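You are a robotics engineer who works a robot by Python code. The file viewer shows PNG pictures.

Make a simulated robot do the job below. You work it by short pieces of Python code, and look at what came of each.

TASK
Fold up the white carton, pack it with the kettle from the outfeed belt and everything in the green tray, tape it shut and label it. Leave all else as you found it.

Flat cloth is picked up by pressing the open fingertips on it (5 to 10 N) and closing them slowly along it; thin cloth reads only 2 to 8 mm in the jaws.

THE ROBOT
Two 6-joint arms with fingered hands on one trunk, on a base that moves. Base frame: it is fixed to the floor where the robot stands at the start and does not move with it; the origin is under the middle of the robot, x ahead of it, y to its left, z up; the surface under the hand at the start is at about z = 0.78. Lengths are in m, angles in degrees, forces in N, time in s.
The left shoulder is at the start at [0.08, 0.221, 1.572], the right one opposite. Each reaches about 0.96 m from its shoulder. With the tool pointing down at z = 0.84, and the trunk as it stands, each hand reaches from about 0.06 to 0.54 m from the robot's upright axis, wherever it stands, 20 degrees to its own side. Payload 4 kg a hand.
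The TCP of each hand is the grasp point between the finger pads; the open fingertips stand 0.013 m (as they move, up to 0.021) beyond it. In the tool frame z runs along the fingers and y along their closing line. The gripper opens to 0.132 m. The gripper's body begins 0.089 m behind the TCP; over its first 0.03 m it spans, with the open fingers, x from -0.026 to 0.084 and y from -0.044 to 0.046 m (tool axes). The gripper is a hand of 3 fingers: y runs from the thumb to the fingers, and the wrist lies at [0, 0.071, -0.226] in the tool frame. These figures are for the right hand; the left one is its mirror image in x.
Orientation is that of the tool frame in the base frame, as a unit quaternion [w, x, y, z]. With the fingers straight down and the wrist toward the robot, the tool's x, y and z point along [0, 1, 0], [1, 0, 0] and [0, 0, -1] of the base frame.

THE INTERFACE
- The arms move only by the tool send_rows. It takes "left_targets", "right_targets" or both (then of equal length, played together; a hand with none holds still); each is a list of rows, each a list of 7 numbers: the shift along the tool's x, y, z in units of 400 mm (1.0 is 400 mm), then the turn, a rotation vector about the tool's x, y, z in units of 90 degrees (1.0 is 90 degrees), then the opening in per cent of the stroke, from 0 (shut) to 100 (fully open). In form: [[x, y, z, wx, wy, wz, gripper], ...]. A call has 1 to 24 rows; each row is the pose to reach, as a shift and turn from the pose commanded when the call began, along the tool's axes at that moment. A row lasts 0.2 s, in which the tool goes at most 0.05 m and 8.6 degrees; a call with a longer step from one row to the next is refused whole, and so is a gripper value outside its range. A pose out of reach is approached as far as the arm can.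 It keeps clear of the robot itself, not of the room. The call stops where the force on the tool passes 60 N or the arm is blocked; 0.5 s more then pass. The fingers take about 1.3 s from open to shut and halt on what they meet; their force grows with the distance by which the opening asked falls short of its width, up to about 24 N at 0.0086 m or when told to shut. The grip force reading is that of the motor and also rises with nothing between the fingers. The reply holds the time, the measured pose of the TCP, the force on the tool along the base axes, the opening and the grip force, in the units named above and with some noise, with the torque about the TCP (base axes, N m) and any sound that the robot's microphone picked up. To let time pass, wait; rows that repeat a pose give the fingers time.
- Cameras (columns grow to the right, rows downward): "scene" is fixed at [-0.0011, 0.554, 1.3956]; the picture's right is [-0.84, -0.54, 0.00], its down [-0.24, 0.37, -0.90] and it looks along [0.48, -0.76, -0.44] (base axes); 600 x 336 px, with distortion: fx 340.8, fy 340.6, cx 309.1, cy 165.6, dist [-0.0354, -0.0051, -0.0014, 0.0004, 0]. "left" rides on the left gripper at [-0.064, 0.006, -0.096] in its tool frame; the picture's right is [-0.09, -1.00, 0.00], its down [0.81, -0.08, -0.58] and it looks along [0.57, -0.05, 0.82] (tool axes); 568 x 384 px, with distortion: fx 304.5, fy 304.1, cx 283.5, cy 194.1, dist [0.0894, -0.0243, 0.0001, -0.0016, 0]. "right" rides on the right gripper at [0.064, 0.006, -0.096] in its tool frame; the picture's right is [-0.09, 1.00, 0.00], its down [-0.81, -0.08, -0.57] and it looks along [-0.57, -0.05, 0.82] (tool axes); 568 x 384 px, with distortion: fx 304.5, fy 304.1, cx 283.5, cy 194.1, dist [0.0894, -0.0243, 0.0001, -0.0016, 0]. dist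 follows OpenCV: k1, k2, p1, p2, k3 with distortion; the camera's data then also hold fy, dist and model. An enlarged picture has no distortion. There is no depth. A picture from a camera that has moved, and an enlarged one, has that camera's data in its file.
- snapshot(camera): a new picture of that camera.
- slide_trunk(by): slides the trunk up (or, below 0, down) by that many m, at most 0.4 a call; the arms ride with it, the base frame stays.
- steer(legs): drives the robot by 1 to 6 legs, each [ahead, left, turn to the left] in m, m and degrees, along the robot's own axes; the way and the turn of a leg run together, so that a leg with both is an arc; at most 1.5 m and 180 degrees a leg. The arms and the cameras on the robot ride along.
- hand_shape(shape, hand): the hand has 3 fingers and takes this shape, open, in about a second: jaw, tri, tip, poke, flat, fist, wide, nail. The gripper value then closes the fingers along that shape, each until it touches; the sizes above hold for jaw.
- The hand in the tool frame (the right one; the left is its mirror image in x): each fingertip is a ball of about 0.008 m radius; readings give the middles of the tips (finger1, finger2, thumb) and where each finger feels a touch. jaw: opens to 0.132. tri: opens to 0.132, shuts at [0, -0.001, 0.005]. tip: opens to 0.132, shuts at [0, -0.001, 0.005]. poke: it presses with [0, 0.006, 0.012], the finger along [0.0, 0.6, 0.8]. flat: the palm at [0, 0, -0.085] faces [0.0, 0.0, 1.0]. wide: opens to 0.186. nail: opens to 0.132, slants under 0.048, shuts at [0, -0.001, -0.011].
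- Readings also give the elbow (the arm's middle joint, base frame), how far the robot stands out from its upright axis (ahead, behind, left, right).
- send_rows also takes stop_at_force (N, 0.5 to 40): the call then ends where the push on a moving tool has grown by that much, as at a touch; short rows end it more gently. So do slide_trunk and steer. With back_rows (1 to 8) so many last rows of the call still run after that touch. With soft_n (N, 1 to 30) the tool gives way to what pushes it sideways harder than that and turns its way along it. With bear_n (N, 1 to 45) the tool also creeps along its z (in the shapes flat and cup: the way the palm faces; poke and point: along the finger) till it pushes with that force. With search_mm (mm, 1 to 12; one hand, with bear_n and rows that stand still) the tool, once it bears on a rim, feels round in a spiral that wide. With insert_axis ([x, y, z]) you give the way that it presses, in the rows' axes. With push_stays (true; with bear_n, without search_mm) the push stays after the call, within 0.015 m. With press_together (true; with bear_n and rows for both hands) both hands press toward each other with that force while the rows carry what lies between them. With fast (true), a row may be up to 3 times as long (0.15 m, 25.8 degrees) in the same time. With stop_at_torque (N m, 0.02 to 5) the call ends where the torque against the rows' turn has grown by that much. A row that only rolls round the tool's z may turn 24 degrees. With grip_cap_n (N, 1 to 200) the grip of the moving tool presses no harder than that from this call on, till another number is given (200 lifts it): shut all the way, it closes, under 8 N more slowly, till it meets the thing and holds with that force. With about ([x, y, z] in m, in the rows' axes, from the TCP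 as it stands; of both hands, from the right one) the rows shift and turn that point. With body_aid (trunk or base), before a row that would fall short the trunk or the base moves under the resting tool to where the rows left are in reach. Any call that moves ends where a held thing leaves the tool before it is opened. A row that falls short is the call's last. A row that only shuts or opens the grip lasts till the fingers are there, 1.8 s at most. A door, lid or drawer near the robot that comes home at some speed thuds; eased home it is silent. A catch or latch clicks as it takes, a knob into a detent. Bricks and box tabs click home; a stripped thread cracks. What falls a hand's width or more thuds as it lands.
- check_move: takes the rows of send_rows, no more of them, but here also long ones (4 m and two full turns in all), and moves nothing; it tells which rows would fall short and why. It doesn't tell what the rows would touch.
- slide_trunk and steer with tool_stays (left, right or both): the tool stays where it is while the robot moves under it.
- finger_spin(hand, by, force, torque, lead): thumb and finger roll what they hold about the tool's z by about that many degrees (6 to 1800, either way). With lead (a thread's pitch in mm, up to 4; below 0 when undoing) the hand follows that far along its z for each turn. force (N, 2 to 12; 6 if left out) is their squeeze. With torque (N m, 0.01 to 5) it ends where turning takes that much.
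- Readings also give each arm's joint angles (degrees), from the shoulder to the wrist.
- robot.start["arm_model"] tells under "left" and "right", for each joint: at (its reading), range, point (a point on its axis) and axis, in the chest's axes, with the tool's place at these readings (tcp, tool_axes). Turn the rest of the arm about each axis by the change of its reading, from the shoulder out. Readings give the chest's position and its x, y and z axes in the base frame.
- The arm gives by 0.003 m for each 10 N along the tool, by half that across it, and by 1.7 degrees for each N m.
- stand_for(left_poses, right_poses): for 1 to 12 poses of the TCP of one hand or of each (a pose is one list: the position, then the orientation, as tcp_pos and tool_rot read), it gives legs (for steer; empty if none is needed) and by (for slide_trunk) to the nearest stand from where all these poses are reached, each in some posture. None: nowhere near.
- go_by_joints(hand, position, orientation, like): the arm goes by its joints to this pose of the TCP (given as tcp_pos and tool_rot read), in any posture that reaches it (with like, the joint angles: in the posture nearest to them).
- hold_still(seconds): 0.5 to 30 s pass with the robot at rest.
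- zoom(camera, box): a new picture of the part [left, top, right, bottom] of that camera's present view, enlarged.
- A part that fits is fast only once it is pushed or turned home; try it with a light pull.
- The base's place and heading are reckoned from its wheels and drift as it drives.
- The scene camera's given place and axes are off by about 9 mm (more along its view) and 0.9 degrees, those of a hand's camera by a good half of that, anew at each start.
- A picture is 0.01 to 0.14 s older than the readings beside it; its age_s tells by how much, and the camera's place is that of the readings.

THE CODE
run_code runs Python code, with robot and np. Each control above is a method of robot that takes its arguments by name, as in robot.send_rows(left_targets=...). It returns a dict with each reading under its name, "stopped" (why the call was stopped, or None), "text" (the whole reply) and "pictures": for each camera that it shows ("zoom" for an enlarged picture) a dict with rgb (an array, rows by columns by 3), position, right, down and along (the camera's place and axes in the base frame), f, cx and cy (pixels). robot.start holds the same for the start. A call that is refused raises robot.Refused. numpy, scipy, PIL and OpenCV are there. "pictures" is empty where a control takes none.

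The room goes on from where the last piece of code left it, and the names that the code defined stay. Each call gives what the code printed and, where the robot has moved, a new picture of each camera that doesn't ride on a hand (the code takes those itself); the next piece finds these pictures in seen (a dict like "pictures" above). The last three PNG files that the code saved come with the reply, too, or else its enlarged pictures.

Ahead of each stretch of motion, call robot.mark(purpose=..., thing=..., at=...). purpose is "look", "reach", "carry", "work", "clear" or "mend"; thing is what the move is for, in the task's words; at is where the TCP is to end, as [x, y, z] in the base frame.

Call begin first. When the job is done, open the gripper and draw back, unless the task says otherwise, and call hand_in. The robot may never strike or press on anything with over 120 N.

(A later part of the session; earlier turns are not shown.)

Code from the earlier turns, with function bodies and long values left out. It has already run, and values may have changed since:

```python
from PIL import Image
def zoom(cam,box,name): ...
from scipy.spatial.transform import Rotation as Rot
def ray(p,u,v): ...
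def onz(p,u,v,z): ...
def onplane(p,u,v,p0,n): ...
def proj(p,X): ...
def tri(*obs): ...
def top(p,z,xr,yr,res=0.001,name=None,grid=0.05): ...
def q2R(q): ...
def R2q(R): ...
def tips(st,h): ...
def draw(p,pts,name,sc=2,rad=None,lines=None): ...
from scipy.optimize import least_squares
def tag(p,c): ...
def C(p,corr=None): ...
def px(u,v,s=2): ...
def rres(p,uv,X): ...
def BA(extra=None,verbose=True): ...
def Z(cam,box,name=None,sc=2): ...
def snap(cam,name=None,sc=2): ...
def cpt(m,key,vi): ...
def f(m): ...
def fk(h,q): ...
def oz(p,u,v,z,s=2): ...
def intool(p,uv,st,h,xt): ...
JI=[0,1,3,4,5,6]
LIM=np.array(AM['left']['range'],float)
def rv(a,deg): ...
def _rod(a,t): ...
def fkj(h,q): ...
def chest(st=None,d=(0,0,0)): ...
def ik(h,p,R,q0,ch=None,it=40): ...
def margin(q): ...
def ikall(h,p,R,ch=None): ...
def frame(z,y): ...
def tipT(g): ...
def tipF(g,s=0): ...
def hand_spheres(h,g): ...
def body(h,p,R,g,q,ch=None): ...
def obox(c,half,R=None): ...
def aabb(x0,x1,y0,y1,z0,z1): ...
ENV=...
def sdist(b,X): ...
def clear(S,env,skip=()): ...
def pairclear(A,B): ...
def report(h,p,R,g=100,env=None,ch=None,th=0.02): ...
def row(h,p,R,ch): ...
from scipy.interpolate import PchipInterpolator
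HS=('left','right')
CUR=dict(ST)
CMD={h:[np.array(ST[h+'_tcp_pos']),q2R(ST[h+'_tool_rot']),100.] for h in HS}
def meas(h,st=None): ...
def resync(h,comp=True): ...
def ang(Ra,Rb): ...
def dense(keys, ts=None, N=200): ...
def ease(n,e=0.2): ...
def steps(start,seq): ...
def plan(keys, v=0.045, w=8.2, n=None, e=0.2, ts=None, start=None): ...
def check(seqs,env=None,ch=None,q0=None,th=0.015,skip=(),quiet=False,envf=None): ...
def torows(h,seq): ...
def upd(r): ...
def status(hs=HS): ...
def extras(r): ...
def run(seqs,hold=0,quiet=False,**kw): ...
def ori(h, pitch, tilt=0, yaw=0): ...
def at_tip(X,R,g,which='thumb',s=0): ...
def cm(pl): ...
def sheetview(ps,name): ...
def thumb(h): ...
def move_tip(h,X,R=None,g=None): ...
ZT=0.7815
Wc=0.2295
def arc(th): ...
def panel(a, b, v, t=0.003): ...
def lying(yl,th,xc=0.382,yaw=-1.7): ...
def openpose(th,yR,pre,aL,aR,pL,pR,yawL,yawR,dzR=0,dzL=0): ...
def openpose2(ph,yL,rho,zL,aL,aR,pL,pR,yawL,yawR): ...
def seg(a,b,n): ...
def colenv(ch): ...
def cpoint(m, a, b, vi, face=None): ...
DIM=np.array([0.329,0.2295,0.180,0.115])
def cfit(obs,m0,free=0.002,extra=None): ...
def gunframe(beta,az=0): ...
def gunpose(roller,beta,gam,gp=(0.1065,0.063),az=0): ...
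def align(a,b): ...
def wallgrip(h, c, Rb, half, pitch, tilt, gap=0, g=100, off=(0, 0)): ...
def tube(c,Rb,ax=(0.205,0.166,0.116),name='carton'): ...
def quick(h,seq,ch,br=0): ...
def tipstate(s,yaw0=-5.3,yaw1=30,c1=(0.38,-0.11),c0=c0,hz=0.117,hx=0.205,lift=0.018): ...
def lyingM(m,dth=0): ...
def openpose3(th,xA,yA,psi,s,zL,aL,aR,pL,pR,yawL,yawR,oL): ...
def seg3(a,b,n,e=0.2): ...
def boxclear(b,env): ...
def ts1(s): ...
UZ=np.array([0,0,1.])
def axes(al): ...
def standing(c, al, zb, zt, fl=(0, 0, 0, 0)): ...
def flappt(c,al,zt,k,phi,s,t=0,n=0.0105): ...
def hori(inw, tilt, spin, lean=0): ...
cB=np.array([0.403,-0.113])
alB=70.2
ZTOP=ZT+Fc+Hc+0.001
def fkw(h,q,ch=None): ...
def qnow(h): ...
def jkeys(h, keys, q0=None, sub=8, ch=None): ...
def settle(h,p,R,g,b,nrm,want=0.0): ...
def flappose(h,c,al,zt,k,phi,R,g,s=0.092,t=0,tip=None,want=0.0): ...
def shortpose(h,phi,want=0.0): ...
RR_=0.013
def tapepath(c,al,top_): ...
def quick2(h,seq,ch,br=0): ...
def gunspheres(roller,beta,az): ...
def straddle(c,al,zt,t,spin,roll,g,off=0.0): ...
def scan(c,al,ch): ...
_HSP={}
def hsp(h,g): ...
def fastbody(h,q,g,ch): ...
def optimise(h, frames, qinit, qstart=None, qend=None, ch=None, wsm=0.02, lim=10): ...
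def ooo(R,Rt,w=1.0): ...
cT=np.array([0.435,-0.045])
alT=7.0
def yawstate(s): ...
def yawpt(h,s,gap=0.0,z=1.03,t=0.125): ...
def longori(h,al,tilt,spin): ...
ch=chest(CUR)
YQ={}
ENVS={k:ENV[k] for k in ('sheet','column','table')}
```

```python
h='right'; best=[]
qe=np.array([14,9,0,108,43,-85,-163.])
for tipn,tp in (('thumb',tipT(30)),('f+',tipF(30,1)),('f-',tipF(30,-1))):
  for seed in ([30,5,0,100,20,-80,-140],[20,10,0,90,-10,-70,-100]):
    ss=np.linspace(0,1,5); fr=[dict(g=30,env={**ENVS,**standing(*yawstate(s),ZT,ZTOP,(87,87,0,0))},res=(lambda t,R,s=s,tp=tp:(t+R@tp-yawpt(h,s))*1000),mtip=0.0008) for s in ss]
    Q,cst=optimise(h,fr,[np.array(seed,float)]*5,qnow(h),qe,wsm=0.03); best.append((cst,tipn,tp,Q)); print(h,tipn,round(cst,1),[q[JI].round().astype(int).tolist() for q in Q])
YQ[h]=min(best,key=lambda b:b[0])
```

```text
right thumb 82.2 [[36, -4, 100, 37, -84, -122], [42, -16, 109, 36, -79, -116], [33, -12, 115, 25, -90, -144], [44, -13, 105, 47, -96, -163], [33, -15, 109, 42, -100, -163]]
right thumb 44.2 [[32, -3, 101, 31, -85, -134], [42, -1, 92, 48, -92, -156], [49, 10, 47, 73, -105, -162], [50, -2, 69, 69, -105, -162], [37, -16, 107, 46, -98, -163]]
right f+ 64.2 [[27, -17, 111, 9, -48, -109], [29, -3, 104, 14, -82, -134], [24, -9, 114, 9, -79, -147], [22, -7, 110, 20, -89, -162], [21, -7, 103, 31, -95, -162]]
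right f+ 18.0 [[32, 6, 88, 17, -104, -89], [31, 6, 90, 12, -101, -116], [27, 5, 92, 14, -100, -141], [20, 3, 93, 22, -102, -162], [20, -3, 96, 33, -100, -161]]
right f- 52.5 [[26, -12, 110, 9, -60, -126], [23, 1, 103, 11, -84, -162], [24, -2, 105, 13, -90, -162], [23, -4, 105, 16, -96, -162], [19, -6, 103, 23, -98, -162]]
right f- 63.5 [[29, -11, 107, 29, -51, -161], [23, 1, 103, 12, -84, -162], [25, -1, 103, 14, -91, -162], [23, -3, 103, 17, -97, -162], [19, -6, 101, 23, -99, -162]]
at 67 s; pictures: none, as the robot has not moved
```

```python
def interpQ(Q,n):
    Q=np.array(Q); return list(PchipInterpolator(np.linspace(0,1,len(Q)),Q)(np.linspace(0,1,n)))
def qkeys(h,Q,G,sub=4,ch=None,skip0=True):
    Q=np.array(Q); u=np.arange(len(Q)); f=PchipInterpolator(u,Q); g=PchipInterpolator(u,G if hasattr(G,'__len__') else [G]*len(Q))
    return [fkw(h,f(t),ch)+(float(g(t)),) for t in np.linspace(0,u[-1],u[-1]*sub+1)[1 if skip0 else 0:]]
YF={}
for h in HS:
    tp=tipF(30,1); ss=np.linspace(0,1,9)
    fr=[dict(g=30,env={**ENVS,**standing(*yawstate(s),ZT,ZTOP,(87,87,0,0))},res=(lambda t,R,s=s,tp=tp,h=h:(t+R@tp-yawpt(h,s))*1000),mtip=0.0008) for s in ss]
    Q,cst=optimise(h,fr,interpQ(YQ[h][3],9),wsm=0.1,lim=8); YF[h]=Q; print(h,YQ[h][1],round(cst,1),[q[JI].round().astype(int).tolist() for q in Q])
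yk={h:qkeys(h,YF[h],30,2,skip0=False) for h in HS}; sy=np.linspace(0,1,17)
check(yk,q0={h:YF[h][0] for h in HS},envf=lambda i:standing(*yawstate(sy[i]),ZT,ZTOP,(87,87,0,0)),skip=('tip',),th=0.02)
def transit(h,qa,qb,env,way,G,n=6,wsm=0.15,**kw):
    # way: TCP waypoints for the first guess
    Qs=interpQ([qa,qb],n+2)[1:-1]; pa,pb=fkw(h,qa)[0],fkw(h,qb)[0]
    P=PchipInterpolator(np.linspace(0,1,len(way)+2),np.array([pa]+list(way)+[pb]))(np.linspace(0,1,n+2)[1:-1]) if way else None
    if way: Qs=[ik(h,p,fkw(h,q)[1],q,chest(CUR))[0] for p,q in zip(P,Qs)]
    Gs=np.interp(np.linspace(0,1,n+2),np.linspace(0,1,len(G)),G)
    base=dict(mtip=0.02,mf=0.02,m=0.025,marm=0.03); base.update(kw)
    fr=[dict(g=Gs[i+1],env=env,res=(lambda t,R,i=i:(t-P[i])*15) if way else (lambda t,R:np.zeros(0)),**base) for i in range(n)]
    Q,c=optimise(h,fr,Qs,qa,qb,wsm=wsm,lim=7); return [qa]+Q+[qb],list(Gs)
for h in HS: resync(h)
envB={**ENVS,**standing(cB,alB,ZT,ZTOP,(87,87,0,0))}; e1,e2=axes(alB); ap={}
for h,m in (('left',1),('right',-1)):
    p,R=fkw(h,YF[h][0]); qb=ik(h,p+m*e2*0.015,R,YF[h][0],chest(CUR))[0]
    way=[np.r_[cB,1.13]+m*e1*0.22,np.r_[cB,1.09]+m*(e1*0.24+e2*0.13)]
    Q,G=transit(h,qnow(h),qb,envB,way,[25,30],n=8); ap[h]=qkeys(h,Q,G,3)
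pl=plan(ap,v=0.04,w=8,e=0.15); check(pl,env={**ENV,**envB},th=0.025); print(cm(pl))
```

```text
left f+ 0.9 [[7, -14, 99, 32, -94, -114], [8, -12, 100, 30, -93, -113], [9, -10, 100, 28, -92, -112], [9, -8, 99, 26, -89, -110], [9, -7, 99, 24, -87, -107], [8, -5, 98, 22, -84, -104], [8, -3, 96, 20, -80, -101], [7, -2, 95, 19, -76, -97], [5, 0, 93, 17, -73, -93]]
right f+ 19.9 [[32, 6, 88, 17, -103, -90], [34, 4, 89, 17, -101, -101], [33, 5, 89, 15, -101, -114], [32, 5, 90, 15, -101, -126], [30, 5, 90, 17, -101, -138], [27, 5, 89, 20, -102, -148], [21, 4, 90, 25, -103, -164], [19, 3, 88, 28, -105, -164], [18, 1, 88, 29, -105, -156]]
left 17 rows; margin (np.float64(21.1), 'J6', 0) ikerr 0.0000 dq 2 end [5, 0, 93, 17, -73, -93] {'w0': (0.005, 'fing', 0), 'f0': (0.014, 'fing', 0), 'w2': (0.002, 'fing', 0), 'f2': (0.013, 'fing', 0)}
right 17 rows; margin (np.float64(7.8), 'J7', 12) ikerr 0.0000 dq 10 end [18, 1, 88, 29, -105, -156] {'w1': (0.001, 'fing', 0), 'f1': (0.005, 'fing', 0), 'w3': (-0.003, 'fing', 13), 'f3': (0.002, 'fing', 0)}
left 14 rows; margin (np.float64(12.5), 'J6', 8) ikerr 0.0002 dq 6 end [8, -16, 101, 32, -94, -115] {'f0': (0.016, 'tip', 0), 'w0': (0.016, 'tip', 7), 'w2': (0.016, 'tip', 8), 'f2': (0.023, 'tip', 7)}
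right 14 rows; margin (np.float64(10.6), 'J6', 4) ikerr 0.0000 dq 8 end [32, 8, 85, 17, -103, -90] {'f1': (0.015, 'tip', 0), 'w1': (0.015, 'thumb', 13), 'w3': (0.014, 'fing', 12), 'f3': (0.015, 'tip', 6), 'f2': (0.013, 'elbow', 13)}
True
at 67 s; pictures: scene
```

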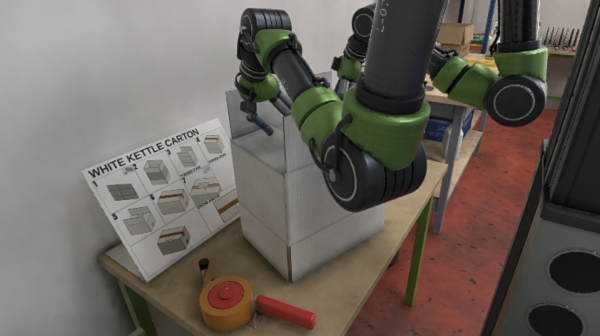

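```python
robot.mark(purpose='reach',thing='white carton',at=[float(x) for x in pl['right'][-1][0]])
r=run(pl)
pl=plan({h:[yk[h][0]]+yk[h][1:] for h in HS},v=0.016,w=6,e=0.15,ts={h:np.r_[0,1.5+np.arange(17)] for h in HS})
print(len(pl['left']))
if cm(pl):
    robot.mark(purpose='work',thing='white carton',at=[float(x) for x in pl['right'][-1][0]])
    r=run(pl,hold=1)
    Za3=Z('scene',[165,50,405,300],'a.png');R3=snap('right'); L3=snap('left'); Image.fromarray(np.hstack([L3['rgb'],R3['rgb']])).save('c.png')
```

```text
t 70.7
l tcp [0.3092 0.065  1.0034] err [ 1.7 -2.2 -0.5] 0.2 deg F [0.8, 0.0, 0.3] T [-0.01, 0.01, 0.01] w 0.0381 gf 0.0 q [8, -16, 102, 32, -94, -115]
r tcp [ 0.4914 -0.3005  1.0093] err [-0.4 -1.1  1.7] 0.3 deg F [0.5, -0.1, -0.5] T [-0.03, -0.05, 0.03] w 0.0394 gf 0.0 q [32, 7, 86, 17, -104, -90]
43
  >> left_touch: [-, [0.0167, 0.0272, 0.015], -]
  >> right_touch: [[0.0165, 0.0337, 0.01], -, -]
  >> left_touch: [[-0.0151, 0.0299, 0.0121], -, -]
  >> right_touch: [-, [-0.0165, 0.0264, 0.0148], -]
t 80.6
l tcp [0.5373 0.1124 1.0051] err [ 0.2 -0.7 -1.4] 0.4 deg F [0.7, 0.9, 0.0] T [-0.03, -0.05, -0.03] w 0.0383 gf 0.0 q [5, -1, 94, 17, -72, -92]
r tcp [ 0.351  -0.1808  1.0131] err [0.2 0.1 1.2] 0.4 deg F [0.0, -1.6, -0.9] T [0.01, -0.05, 0.04] w 0.0382 gf 0.1 q [19, 1, 89, 29, -106, -156]
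at 81 s; pictures: scene, a.png, c.png
```

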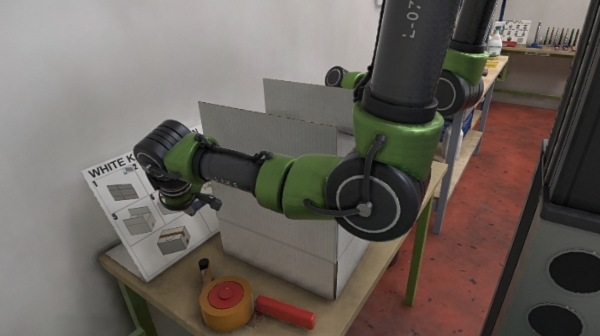

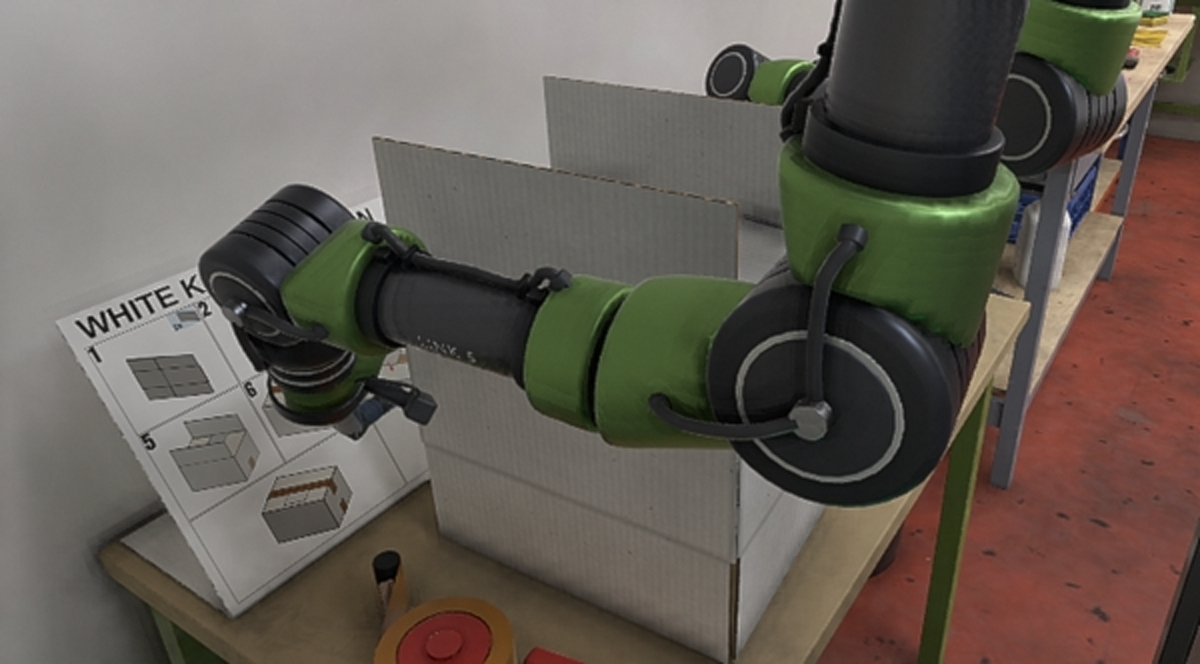

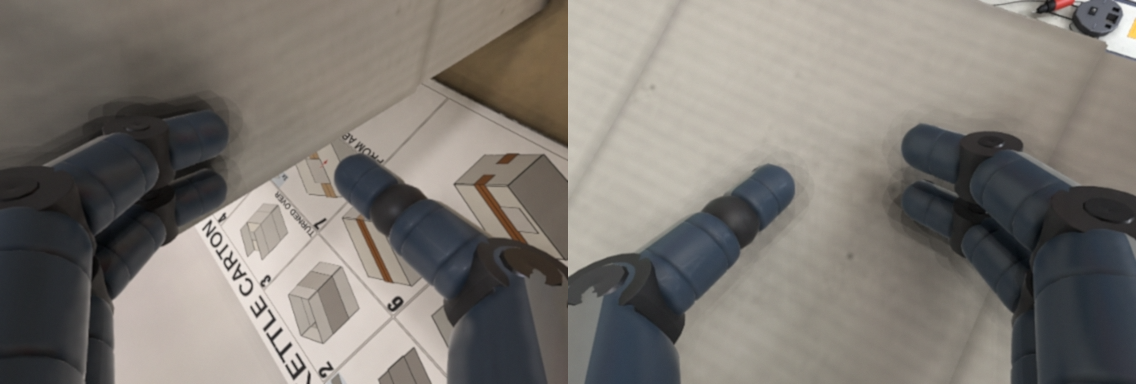

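```python
def m_stand(c,al,zc): return np.r_[c[0],c[1],zc,Rot.from_matrix(rv(UZ,al-90)@rv([0,1,0],-90)).as_rotvec(),np.pi/2,DIM]
obs=[(Za3,px(372,137),(0,1,2,'long')),(Za3,px(737,204),(1,1,2,'long')),(Za3,px(544,77),(0,0,2,'long')),(Za3,px(440,531),(0,1,-2,'long')),(Za3,px(734,562),(1,1,-1))]
def upright(m):
    R=Rot.from_rotvec(m[3:6]).as_matrix(); return [R[0,0]/0.003,R[1,0]/0.003,(m[2]-ZT-0.207)/0.003]
m=cfit(obs,m_stand(cT,alT,0.988),free=0.0005,extra=upright)
R=Rot.from_rotvec(m[3:6]).as_matrix(); print('alpha',np.degrees(np.arctan2(R[1,1],R[0,1])))
print(tips(CUR,'left'),tips(CUR,'right'))
for k in [(0,1,1),(1,1,1),(0,0,1),(1,0,1)]: print(k,cpoint(m,*k))
Zl=Z('scene',[190,85,400,200],'a.png')
```

```text
centre [ 0.411  -0.0358  0.9919] rot [-68.6 -69.7 -68.5] theta 88.3 dims [0.3293 0.2294 0.18   0.1147] res [0.9 1.1 0.8 1.6 1.5]
alpha 1.0329703976829099
[[0.5216 0.0918 1.0196]
 [0.5446 0.094  1.0289]
 [0.5438 0.1247 0.981 ]] [[ 0.3275 -0.1846  1.0313]
 [ 0.3428 -0.1682  1.0386]
 [ 0.3633 -0.1782  0.9861]]
(0, 1, 1) [0.5709 0.0826 1.0817]
(1, 1, 1) [0.2402 0.0766 1.082 ]
(0, 0, 1) [ 0.5821 -0.1481  1.0818]
(1, 0, 1) [ 0.2514 -0.1541  1.0821]
at 81 s; pictures: a.png
```

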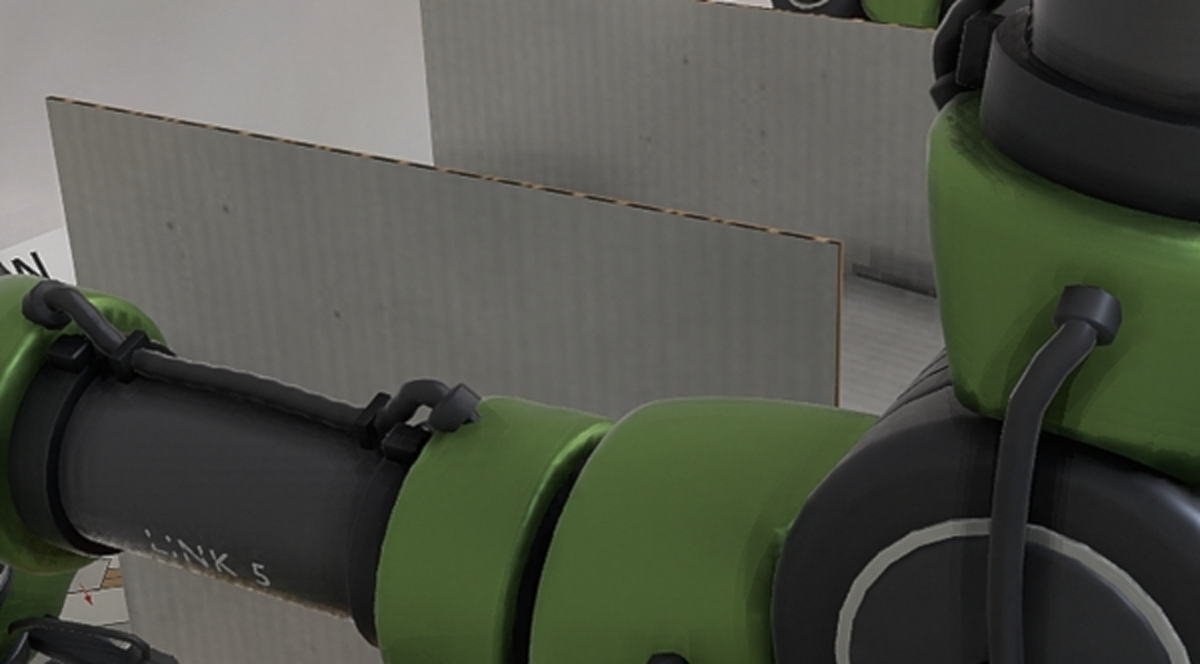

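```python
cB=np.array([0.411,-0.038]); alB=1.8; e1,e2=axes(alB); ZTOP=1.0765
def gunpose(roller,beta,gam,gp=(0.1065,0.063),az=0,tau=0):
    h_,n_=gunframe(beta,az); R=frame(np.cross(h_,n_),np.cos(np.radians(gam))*h_+np.sin(np.radians(gam))*n_)
    return np.array(roller)+gp[0]*h_+gp[1]*n_,R@rv([0,1,0],tau)
def tapepath(c,al,top_,b0=80,b1=72,b2=42):
    e1,e2=axes(al); C3=np.array([c[0],c[1],top_]); hl=0.1665
    ks=[(-hl-RR_,-0.06,b0),(-hl-RR_,-0.03,b0-1),(-hl-RR_,0,b1+2),(-hl,RR_,b1),(-0.14,RR_,b1),(-0.11,RR_,b1),(-0.055,RR_,b1+3),(0,RR_,b1+3),(0.055,RR_,b1),(0.11,RR_,68),(hl,RR_,60),(hl+RR_,0,50),(hl+RR_,-0.03,b2),(hl+RR_,-0.06,b2),(hl+RR_,-0.06,57),(hl+RR_,-0.06,72)]
    return [(C3+e1*t+UZ*z,b) for t,z,b in ks]
for dx,dy in ((0,0),(-0.04,0)):
  ch=chest(CUR,(dx,dy,0)); print('base',dx,dy)
  for tau in (0,-15,-30):
    print(' handle',tau,quick2('left',[gunpose(X,b,90,(0.185,0.037),alB,tau)+(0,) for X,b in tapepath(cB,alB,ZTOP+0.005)],ch), gunpose([0,0,0],90,90,tau=tau)[1][:,2])
  for gam in (25,40): print(' roll',gam,quick2('left',[gunpose(X,b,gam,(0.1065,0.063),alB)+(0,) for X,b in tapepath(cB,alB,ZTOP+0.005)],ch))
```

```text
base 0 0
 handle 0 {'m': 1, 'j4': (56, 144), 'j6': 18, 'dq': 20, 'col': 0.09, 'q0': [-30, -48, 132, 86, -18, -171]} [ 0. -1.  0.]
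 handle -15 {'m': 19, 'j4': (46, 150), 'j6': 29, 'dq': 26, 'col': 0.1, 'q0': [-31, -47, 142, 38, -29, -132]} [-0.     -0.9659 -0.2588]
 handle -30 {'m': 24, 'j4': (30, 155), 'j6': 47, 'dq': 39, 'col': 0.11, 'q0': [-38, -42, 149, 12, -48, -115]} [-0.    -0.866 -0.5  ]
 roll 25 {'m': 13, 'j4': (51, 140), 'j6': 54, 'dq': 18, 'col': 0.09, 'q0': [-26, -46, 129, 47, -55, -87]}
 roll 40 {'m': 17, 'j4': (59, 140), 'j6': 39, 'dq': 15, 'col': 0.09, 'q0': [-32, -48, 128, 46, -39, -96]}
base -0.04 0
 handle 0 {'m': 9, 'j4': (37, 140), 'j6': 28, 'dq': 25, 'col': 0.09, 'q0': [-20, -42, 131, 79, -29, -163]} [ 0. -1.  0.]
 handle -15 None [-0.     -0.9659 -0.2588]
 handle -30 None [-0.    -0.866 -0.5  ]
 roll 25 {'m': 16, 'j4': (29, 137), 'j6': 63, 'dq': 27, 'col': 0.09, 'q0': [-18, -39, 127, 48, -63, -90]}
 roll 40 {'m': 23, 'j4': (43, 138), 'j6': 49, 'dq': 20, 'col': 0.09, 'q0': [-21, -42, 127, 49, -50, -102]}
at 81 s; pictures: none, as the robot has not moved
```

```python
ch=chest(CUR)
def longpose(h,phi,want=0.0,c=None,al=None,zt=None):
    c=cB if c is None else c; al=alB if al is None else al; zt=ZTOP if zt is None else zt
    if h=='left':
        R=longori(h,al,np.interp(phi,[0,90],[42,35]),62); return flappose(h,c,al,zt,2,phi,R,20,s=0.088,t=-0.03,tip=tipF(20),want=want)
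    R=longori(h,al,np.interp(phi,[0,90],[42,47]),np.interp(phi,[0,90],[72,80])); return flappose(h,c,al,zt,3,phi,R,55,s=np.interp(phi,[0,90],[0.092,0.098]),t=0.055,tip=tipF(55),want=want)
for h in HS: resync(h)
envB={**ENVS,**standing(cB,alB,ZT,ZTOP,(87,87,0,0))}; ap={}
for h,m in (('left',1),('right',-1)):
    p,R,g=longpose(h,0,0.01); qb=ikall(h,p,R,ch)[0]; print(h,qb[JI].round())
    Q,G=transit(h,qnow(h),qb,envB,[],[30,g],n=4,mtip=0.012,mf=0.012,m=0.018); ap[h]=qkeys(h,Q,G,3); ap[h][-1]=(p,R,g)
pl=plan(ap,v=0.035,w=7,e=0.2); qq=check(pl,env={**ENV,**envB},th=0.02); print(cm(pl))
phs=84*ease(14,0.15); fold={h:[longpose(h,0,0.002)]+[longpose(h,f) for f in phs] for h in HS}; phs=np.r_[0,phs]
qq=check(fold,q0=qq,envf=lambda i:standing(cB,alB,ZT,ZTOP,(87,87,phs[i],phs[i])),th=0.02)
p,R,g=fold['right'][-1]; print('right tips',p+R@tipT(g),p+R@tipF(g,1),p+R@tipF(g,-1)); p,R,g=fold['left'][-1]; print('left tips',p+R@tipT(g),p+R@tipF(g,1),p+R@tipF(g,-1))
for spin,roll,g in ((62,-47,55),(55,-50,50)):
    p,R,g=straddle(cB,alB,ZTOP+0.005,0.095,spin,roll,g); q=ikall('right',p,R,ch)[0]; print(spin,q[JI].round(),p+R@tipT(g),p+R@tipF(g,1),p+R@tipF(g,-1))
    for X,b in tapepath(cB,alB,ZTOP+0.005)[:8]:
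        pL,RL=gunpose(X,b,45,(0.1065,0.063),alB); print('   ',X[0].round(3),pairclear(body('right',p,R,g,q),body('left',pL,RL,80,ikall('left',pL,RL,ch)[0])+gunspheres(X,b,alB)))
```

```text
left [   4.  -15.  137.   18.  -87. -136.]
right [  16.    5.  115.   32.  -87. -157.]
left 10 rows; margin (np.float64(10.0), 'J4', 9) ikerr 0.0002 dq 5 end [4, -15, 137, 18, -87, -136] {'w2': (0.005, 'tip', 0), 'f0': (0.017, 'tip', 3), 'f2': (0.01, 'tip', 9)}
right 10 rows; margin (np.float64(9.8), 'J6', 0) ikerr 0.0002 dq 3 end [16, 5, 115, 32, -88, -157] {'w3': (0.006, 'tip', 0), 'f3': (0.01, 'tip', 9)}
True
left 15 rows; margin (np.float64(9.7), 'J4', 2) ikerr 0.0002 dq 3 end [-25, -13, 127, -4, -78, -115] {'f2': (-0.0, 'tip', 14), 'f1': (0.012, 'tip', 14)}
right 15 rows; margin (np.float64(15.9), 'J7', 0) ikerr 0.0002 dq 2 end [0, -1, 109, 33, -67, -156] {'f3': (-0.0, 'tip', 10), 'f0': (0.006, 'tip', 14), 'f2': (0.019, 'tip', 13), 'w0': (0.019, 'tip', 14)}
right tips [ 0.555  -0.0652  1.0948] [ 0.4647 -0.0641  1.0974] [ 0.4685 -0.0478  1.1146]
left tips [0.4179 0.0086 1.0932] [ 0.386  -0.0182  1.1104] [ 0.3742 -0.0013  1.0981]
62 [ -12.  -10.  116.    6.  -54. -123.] [ 0.548  -0.0515  1.091 ] [ 0.4639 -0.0185  1.091 ] [ 0.4728 -0.0045  1.1083]
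    0.232 (np.float64(0.07592813508070351), 'fore/roll')
    0.232 (np.float64(0.0736442949373872), 'fore/roll')
    0.232 (np.float64(0.07170103272660089), 'fore/roll')
    0.245 (np.float64(0.06942676727032937), 'fore/roll')
    0.271 (np.float64(0.06475874192563694), 'fore/roll')
    0.301 (np.float64(0.05057273943157986), 'wrist/handle')
    0.356 (np.float64(0.03161924934681255), 'wrist/roll')
    0.411 (np.float64(0.022331371453759408), 'fing/roller')
55 [ -14.  -12.  118.   -2.  -50. -111.] [ 0.5428 -0.055   1.091 ] [ 0.4691 -0.0151  1.091 ] [ 0.4794 -0.0032  1.1091]
    0.232 (np.float64(0.07522584255100617), 'fore/handle')
    0.232 (np.float64(0.07000409819541895), 'fore/roll')
    0.232 (np.float64(0.0649357899367283), 'fore/roll')
    0.245 (np.float64(0.061155454192413805), 'fore/roll')
    0.271 (np.float64(0.05211922259093586), 'wrist/handle')
    0.301 (np.float64(0.03334960073724104), 'wrist/roll')
    0.356 (np.float64(0.017792858570356968), 'wrist/roll')
    0.411 (np.float64(0.015763285730072036), 'wrist/roll')
at 81 s; pictures: scene
```

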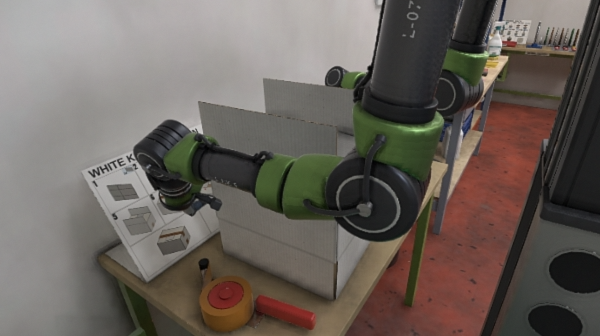

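```python
robot.mark(purpose='reach',thing='long bottom flaps of the white carton',at=[float(x) for x in pl['right'][-1][0]])
r=run(pl,quiet=True)
robot.mark(purpose='work',thing='long bottom flaps of the white carton',at=[float(x) for x in fold['right'][-1][0]])
phs=45*ease(8,0.2); f1={h:[longpose(h,0,0.003)]+[longpose(h,f) for f in phs] for h in HS}
r=run(f1,hold=2)
Za3=Z('scene',[165,50,405,300],'a.png');R3=snap('right'); L3=snap('left'); Image.fromarray(np.hstack([L3['rgb'],R3['rgb']])).save('c.png')
```

```text
>> left_mean force: [-0.3, 5.63, 3.1]
  >> left_touch: [-, [0.0161, 0.025, 0.0153], [0.0047, -0.025, 0.0146]]
  >> right_mean force: [2.17, -4.07, 2.93]
  >> right_touch: [-, [-0.0071, 0.0524, 0.014], -]
t 86.0
l tcp [0.3981 0.0319 1.1454] err [ 0.6 -0.7  1.4] 0.3 deg F [0.0, 4.9, 3.6] T [0.06, -0.06, 0.12] w 0.028 gf 0.1 q [-17, -14, 135, 2, -83, -121]
r tcp [ 0.5121 -0.102   1.1492] err [ 1.1 -1.6  2.7] 0.5 deg F [0.3, -3.5, 3.0] T [0.07, 0.2, 0.15] w 0.0765 gf 0.1 q [4, 2, 116, 30, -78, -152]
at 86 s; pictures: scene, a.png, c.png
```

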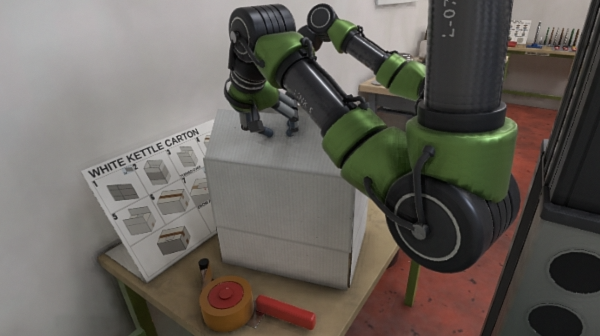

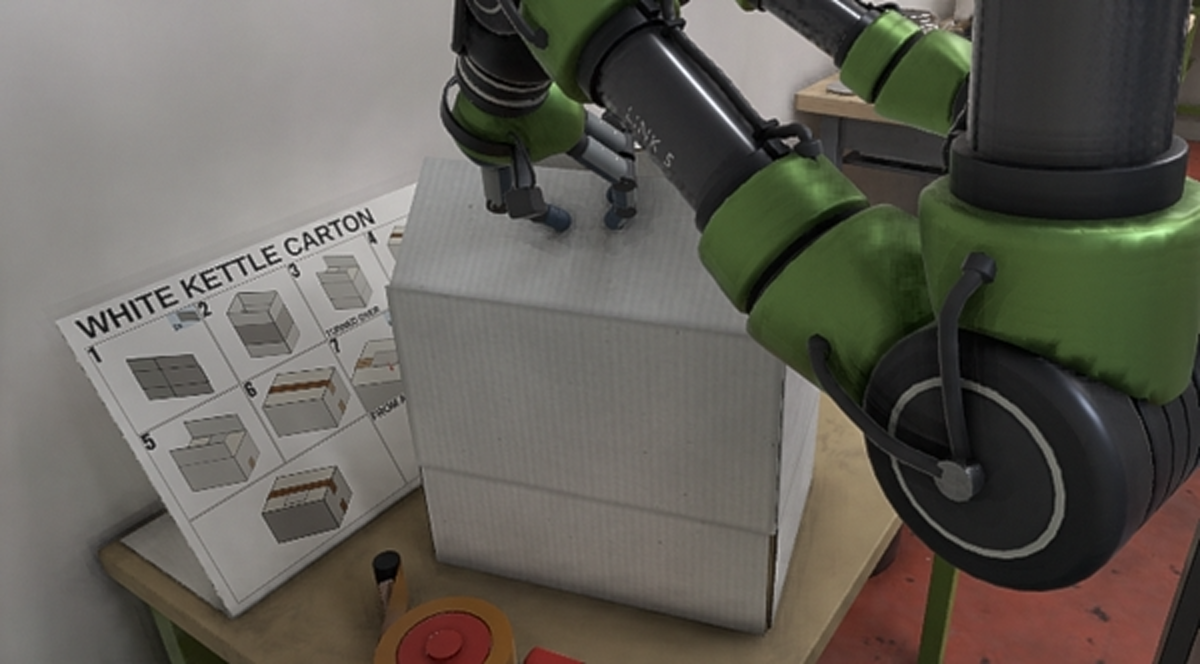

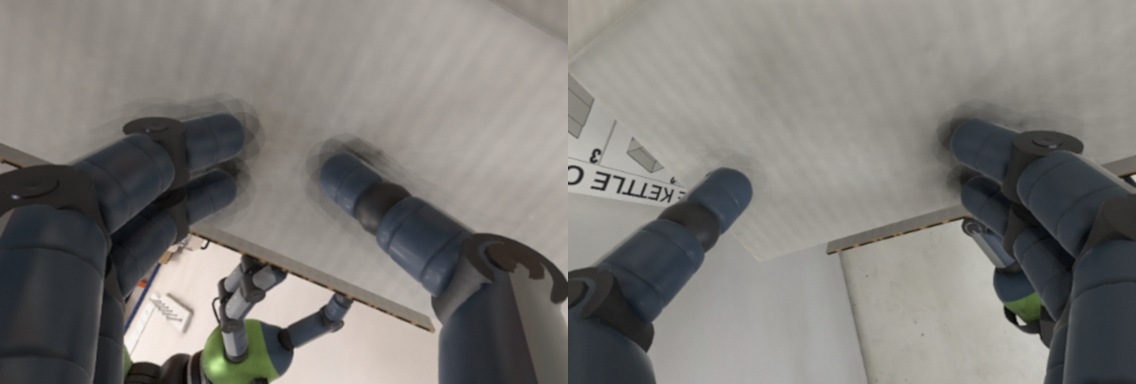

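```python
obs=[(Za3,px(389,285),(0,1,1)),(Za3,px(422,464),(0,1,-1)),(Za3,px(436,558),(0,1,-2,'long')),(Za3,px(765,632),(1,1,-2,'long')),(Za3,px(772,536),(1,1,-1))]
m=cfit(obs,m_stand(cB,alB+10,0.988),free=0.0005,extra=lambda m:upright(m)+[(m[6]-np.pi/2)/0.02])
R=Rot.from_rotvec(m[3:6]).as_matrix(); print('alpha',np.degrees(np.arctan2(R[1,1],R[0,1])))
print(tips(CUR,'left'),tips(CUR,'right'))
for k in [(0,1,1),(1,1,1),(0,0,1),(1,0,1),(0,1,-2,'long'),(1,1,-2,'long')]: print(k,cpoint(m,*k))
Zl=Z('scene',[205,225,375,320],'a.png')
print('left flap tip far',tri((C(Za3),*px(426,157)),(C(R3),259,250)))
```

```text
centre [ 0.4156 -0.0435  0.9884] rot [-58.8 -75.4 -58.9] theta 90.0 dims [0.329  0.2295 0.1803 0.1145] res [1.2 2.8 2.3 2.2 2.2]
alpha 13.970741990088355
[[0.3731 0.0285 1.1415]
 [0.3836 0.0109 1.154 ]
 [0.4181 0.0381 1.1357]] [[ 0.4664 -0.1009  1.1455]
 [ 0.4653 -0.0826  1.162 ]
 [ 0.5559 -0.1047  1.138 ]]
(0, 1, 1) [0.548  0.1084 1.0788]
(1, 1, 1) [0.2273 0.0286 1.0783]
(0, 0, 1) [ 0.6037 -0.1157  1.0788]
(1, 0, 1) [ 0.283  -0.1955  1.0783]
(0, 1, -2, 'long') [0.5446 0.1084 0.784 ]
(1, 1, -2, 'long') [0.2311 0.0304 0.7835]
left flap tip far (array([0.5651, 0.0328, 1.1648]), [0.001, 0.001])
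at 86 s; pictures: a.png
```

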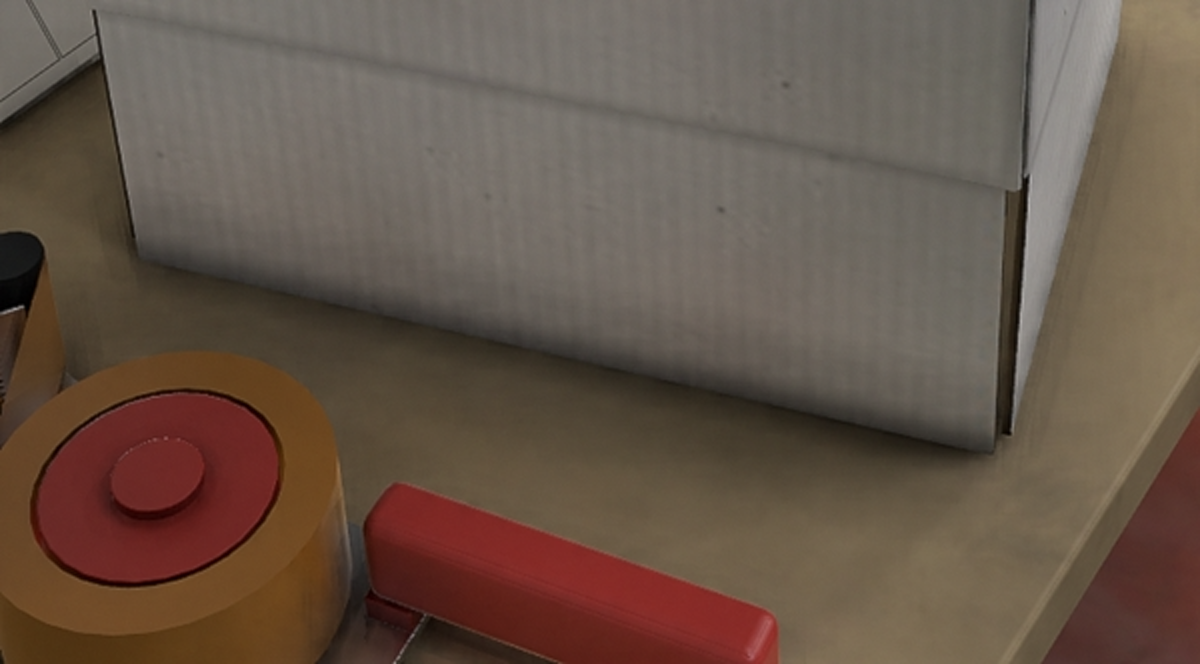

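```python
cB=np.array([0.4156,-0.0435]); alB=14.0; e1,e2=axes(alB)
print(quick2('left',[gunpose(X,b,45,(0.1065,0.063),alB)+(0,) for X,b in tapepath(cB,alB,ZTOP+0.005)],ch))
LBs=[]
for X,b in tapepath(cB,alB,ZTOP+0.005)[:8]:
    pL,RL=gunpose(X,b,45,(0.1065,0.063),alB); LBs.append(body('left',pL,RL,80,ikall('left',pL,RL,ch)[0])+gunspheres(X,b,alB))
for spin,roll,g,t in ((62,-47,55,0.085),(66,-54,60,0.085),(70,-50,65,0.09),(70,-56,65,0.09),(62,-56,55,0.085)):
    p,R,g=straddle(cB,alB,ZTOP+0.005,t,spin,roll,g); q=ikall('right',p,R,ch)[0]; S=body('right',p,R,g,q)
    print(spin,roll,q[JI].round(),[round(float(pairclear(S,B)[0]),3) for B in LBs],clear(S,{'t':obox([cB[0],cB[1],ZTOP-0.1],[0.166,0.116,0.105],rv(UZ,alB))},('tip','fing','thumb')))
def inbox(X,c=None,al=None,zt=None):
    c=cB if c is None else c; a,b=axes(alB if al is None else al); X=np.atleast_2d(X)-np.r_[c,ZTOP if zt is None else zt]; return np.stack([X@a,X@b,X[:,2]],1)
for h in HS:
    B=inbox(tips(CUR,h)); u=Wc/2-abs(B[:,1]); print(h,B,np.hypot(u,B[:,2]),np.degrees(np.arctan2(u,B[:,2])))
```

```text
{'m': 22, 'j4': (75, 140), 'j6': 35, 'dq': 16, 'col': 0.1, 'q0': [-76, -42, 126, -40, -35, 7]}
62 -47 [  -9.   -7.  114.   20.  -57. -140.] [0.026, 0.023, 0.024, 0.025, 0.029, 0.038, 0.033, 0.014] {'t': (np.float64(0.020127970512599156), 'cam')}
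66 -54 [  -5.   -7.  110.   33.  -54. -149.] [0.033, 0.03, 0.032, 0.035, 0.04, 0.051, 0.054, 0.009] {'t': (np.float64(0.004447278109126682), 'cam')}
70 -50 [  -6.   -4.  109.   32.  -58. -152.] [0.033, 0.026, 0.031, 0.033, 0.037, 0.044, 0.055, 0.014] {'t': (np.float64(0.013250938685500608), 'cam')}
70 -56 [  -3.   -5.  107.   40.  -56. -155.] [0.037, 0.03, 0.036, 0.039, 0.044, 0.052, 0.063, 0.012] {'t': (np.float64(2.595595270455872e-05), 'cam')}
62 -56 [  -5.   -9.  111.   31.  -50. -144.] [0.033, 0.029, 0.032, 0.034, 0.041, 0.049, 0.048, 0.01] {'t': (np.float64(0.00013633263828058753), 'cam')}
left [[-0.0238  0.0802  0.065 ]
 [-0.0179  0.0605  0.0775]
 [ 0.0222  0.0786  0.0592]] [0.0736 0.0946 0.0694] [28.005  34.9827 31.4185]
right [[ 0.0354 -0.068   0.069 ]
 [ 0.0388 -0.05    0.0855]
 [ 0.1213 -0.0933  0.0615]] [0.0833 0.1073 0.0651] [34.104  37.1316 19.2324]
at 86 s; pictures: none, as the robot has not moved
```

```python
for h in HS: resync(h)
def longpose2(h,phi,want=0.0):
    u=np.clip((phi-42)/(84-42),0,1)
    if h=='left':
        g=20-12*u; R=longori(h,alB-12.2*(1-u)*0.999,38.5-3.5*u,62); return flappose(h,cB,alB,ZTOP,2,phi,R,g,s=0.084,t=-0.021-0.004*u,tip=tipF(g),want=want)
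    R=longori(h,alB-12.2*(1-u),44.5+5.5*u,76+4*u); return flappose(h,cB,alB,ZTOP,3,phi,R,55+10*u,s=0.094,t=0.037,tip=tipF(55+10*u),want=want)
for h in HS: p=longpose2(h,42); print(h,(p[0]-CMD[h][0])*1000,ang(p[1],CMD[h][1]))
phs=42+42*ease(10,0.2); f2={h:[longpose2(h,f) for f in phs] for h in HS}
qq=check(f2,envf=lambda i:standing(cB,alB,ZT,ZTOP,(87,87,phs[i],phs[i])),th=0.01)
for h in HS: p,R,g=f2[h][-1]; print(h,inbox([p+R@tipT(g),p+R@tipF(g,1),p+R@tipF(g,-1)]))
if cm(f2):
    r=run(f2,hold=2)
    for h in HS: print(h,inbox(tips(CUR,h)))
    Za3=Z('scene',[165,50,405,300],'a.png');R3=snap('right'); L3=snap('left'); Image.fromarray(np.hstack([L3['rgb'],R3['rgb']])).save('c.png')
```

```text
left [-0.85   -2.2617  0.4972] 0.3359328961056827
right [-2.9499 -0.5935  0.5874] 0.4715207513527578
left 10 rows; margin (np.float64(13.7), 'J4', 0) ikerr 0.0002 dq 3 end [-32, -14, 128, -16, -81, -97] {'f2': (-0.0, 'tip', 9)}
right 10 rows; margin (np.float64(4.1), 'J7', 9) ikerr 0.0002 dq 2 end [2, 4, 101, 44, -73, -168] {'f3': (-0.0, 'tip', 7), 'f0': (0.007, 'tip', 9)}
left [[-0.0007  0.0439  0.017 ]
 [-0.0194  0.0241  0.0297]
 [-0.0306  0.0414  0.0175]]
right [[ 0.1382 -0.0357  0.0179]
 [ 0.0349 -0.0311  0.0218]
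 [ 0.0391 -0.0159  0.0399]]
  >> left_touch: [-, -, [0.0044, -0.0168, 0.0124]]
  >> right_touch: [[0.0155, 0.048, 0.0141], -, -]
  >> stopped in row 4 (left hand): the held thing left the tool; the commanded pose is now the measured one
STOPPED: stopped in row 4 (left hand): the held thing left the tool; the commanded pose is now the measured one
t 87.2
l tcp [0.3943 0.0213 1.1416] err [-0.6  1.   1.3] 0.0 deg F [-3.5, 3.3, 4.2] T [-0.04, -0.05, 0.07] w 0.0194 gf 0.1 q [-20, -14, 134, -1, -82, -116]
r tcp [ 0.5111 -0.093   1.1431] err [ 0.3 -0.7  0.8] 0.0 deg F [1.6, -2.4, 2.6] T [-0.02, 0.11, 0.15] w 0.078 gf 0.0 q [4, 1, 114, 33, -77, -155]
left [[-0.0268  0.0708  0.0595]
 [-0.0188  0.0513  0.0722]
 [ 0.0095  0.0686  0.0577]]
right [[ 0.0342 -0.0602  0.0618]
 [ 0.0409 -0.0453  0.0786]
 [ 0.125  -0.0841  0.0559]]
at 87 s; pictures: scene, a.png, c.png
```

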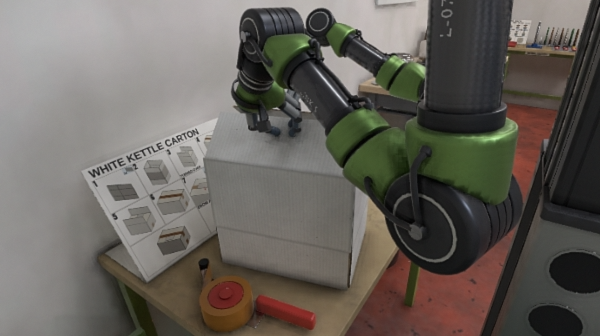

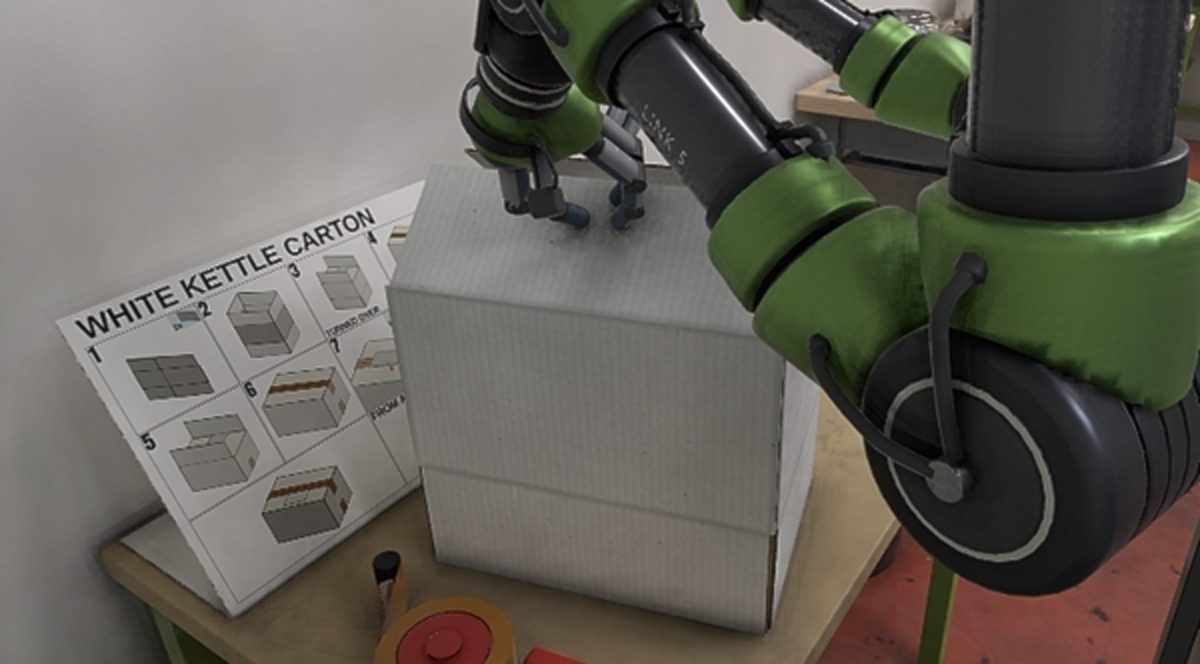

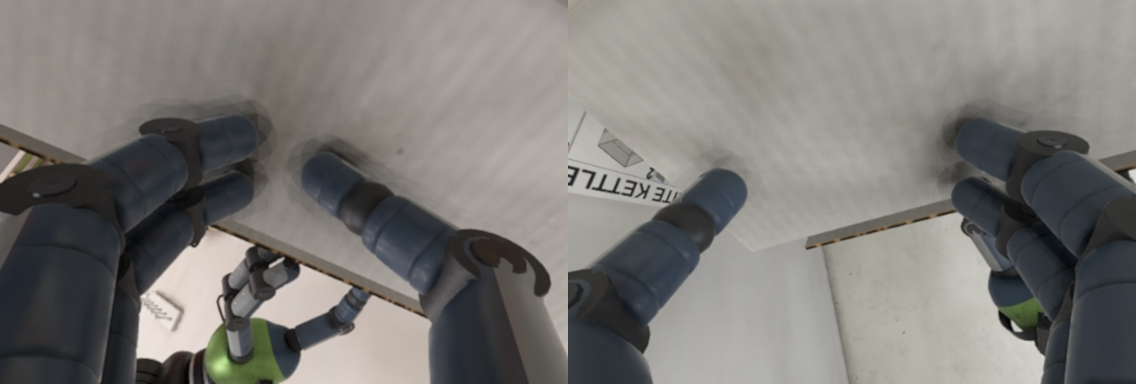

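```python
for h in HS: resync(h)
CMD['left'][2]=15; CMD['right'][2]=62
def longpose2(h,phi,want=0.0):
    u=np.clip((phi-47)/(86-47),0,1); u0=0.15+0.85*u
    if h=='left':
        R=longori(h,alB-12.2*(1-u0),38.5-3.5*u0,62); return flappose(h,cB,alB,ZTOP,2,phi,R,15,s=0.083,t=-0.023-0.004*u,tip=tipF(15),want=want)
    R=longori(h,alB-12.2*(1-u0),44.5+5.5*u0,76+3*u0); return flappose(h,cB,alB,ZTOP,3,phi,R,62,s=0.096,t=0.037,tip=tipF(62),want=want)
for h in HS: p=longpose2(h,47); print(h,(p[0]-CMD[h][0])*1000,ang(p[1],CMD[h][1]))
phs=47+37*ease(9,0.2); f2={h:[longpose2(h,f) for f in phs] for h in HS}
qq=check(f2,envf=lambda i:standing(cB,alB,ZT,ZTOP,(87,87,phs[i],phs[i])),th=0.01)
if cm(f2):
    r=run(f2,hold=2)
    for h in HS: print(h,inbox(tips(CUR,h)))
    Za3=Z('scene',[185,90,385,220],'a.png');R3=snap('right'); L3=snap('left'); Image.fromarray(np.hstack([L3['rgb'],R3['rgb']])).save('c.png')
```

```text
left [-1.3283  1.1311 -0.3013] 0.11620434985621765
right [ 1.3574 -0.9797  2.6184] 0.7001631432356106
left 9 rows; margin (np.float64(13.5), 'J4', 0) ikerr 0.0001 dq 2 end [-31, -14, 128, -15, -80, -98] {'f2': (-0.0, 'tip', 7)}
right 9 rows; margin (np.float64(6.2), 'J7', 8) ikerr 0.0002 dq 2 end [1, 3, 103, 43, -73, -166] {'f3': (-0.0, 'tip', 8), 'f0': (0.007, 'tip', 8)}
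  >> left_mean force: [1.45, 2.44, 5.34]
  >> left_touch: [-, -, [-0.0056, -0.022, 0.0153]]
  >> right_mean force: [0.79, -2.39, 4.86]
  >> right_touch: [-, -, [0.0046, -0.0547, 0.0124]]
t 89.8
l tcp [ 0.3967 -0.0024  1.1029] err [2.2 1.4 1.5] 0.3 deg F [1.7, 1.3, 5.1] T [0.1, -0.09, 0.01] w 0.0202 gf 0.0 q [-31, -15, 129, -15, -80, -98]
r tcp [ 0.5051 -0.0536  1.1057] err [-0.6  0.3  1.4] 0.8 deg F [1.4, -2.3, 4.7] T [0.02, -0.25, -0.09] w 0.0816 gf 0.1 q [1, 2, 105, 42, -72, -166]
left [[-0.0303  0.0437  0.0207]
 [-0.0197  0.0259  0.0337]
 [ 0.0099  0.0487  0.0173]]
right [[ 0.0334 -0.0284  0.0234]
 [ 0.0393 -0.0127  0.0416]
 [ 0.1332 -0.0349  0.0192]]
at 90 s; pictures: scene, a.png, c.png
```

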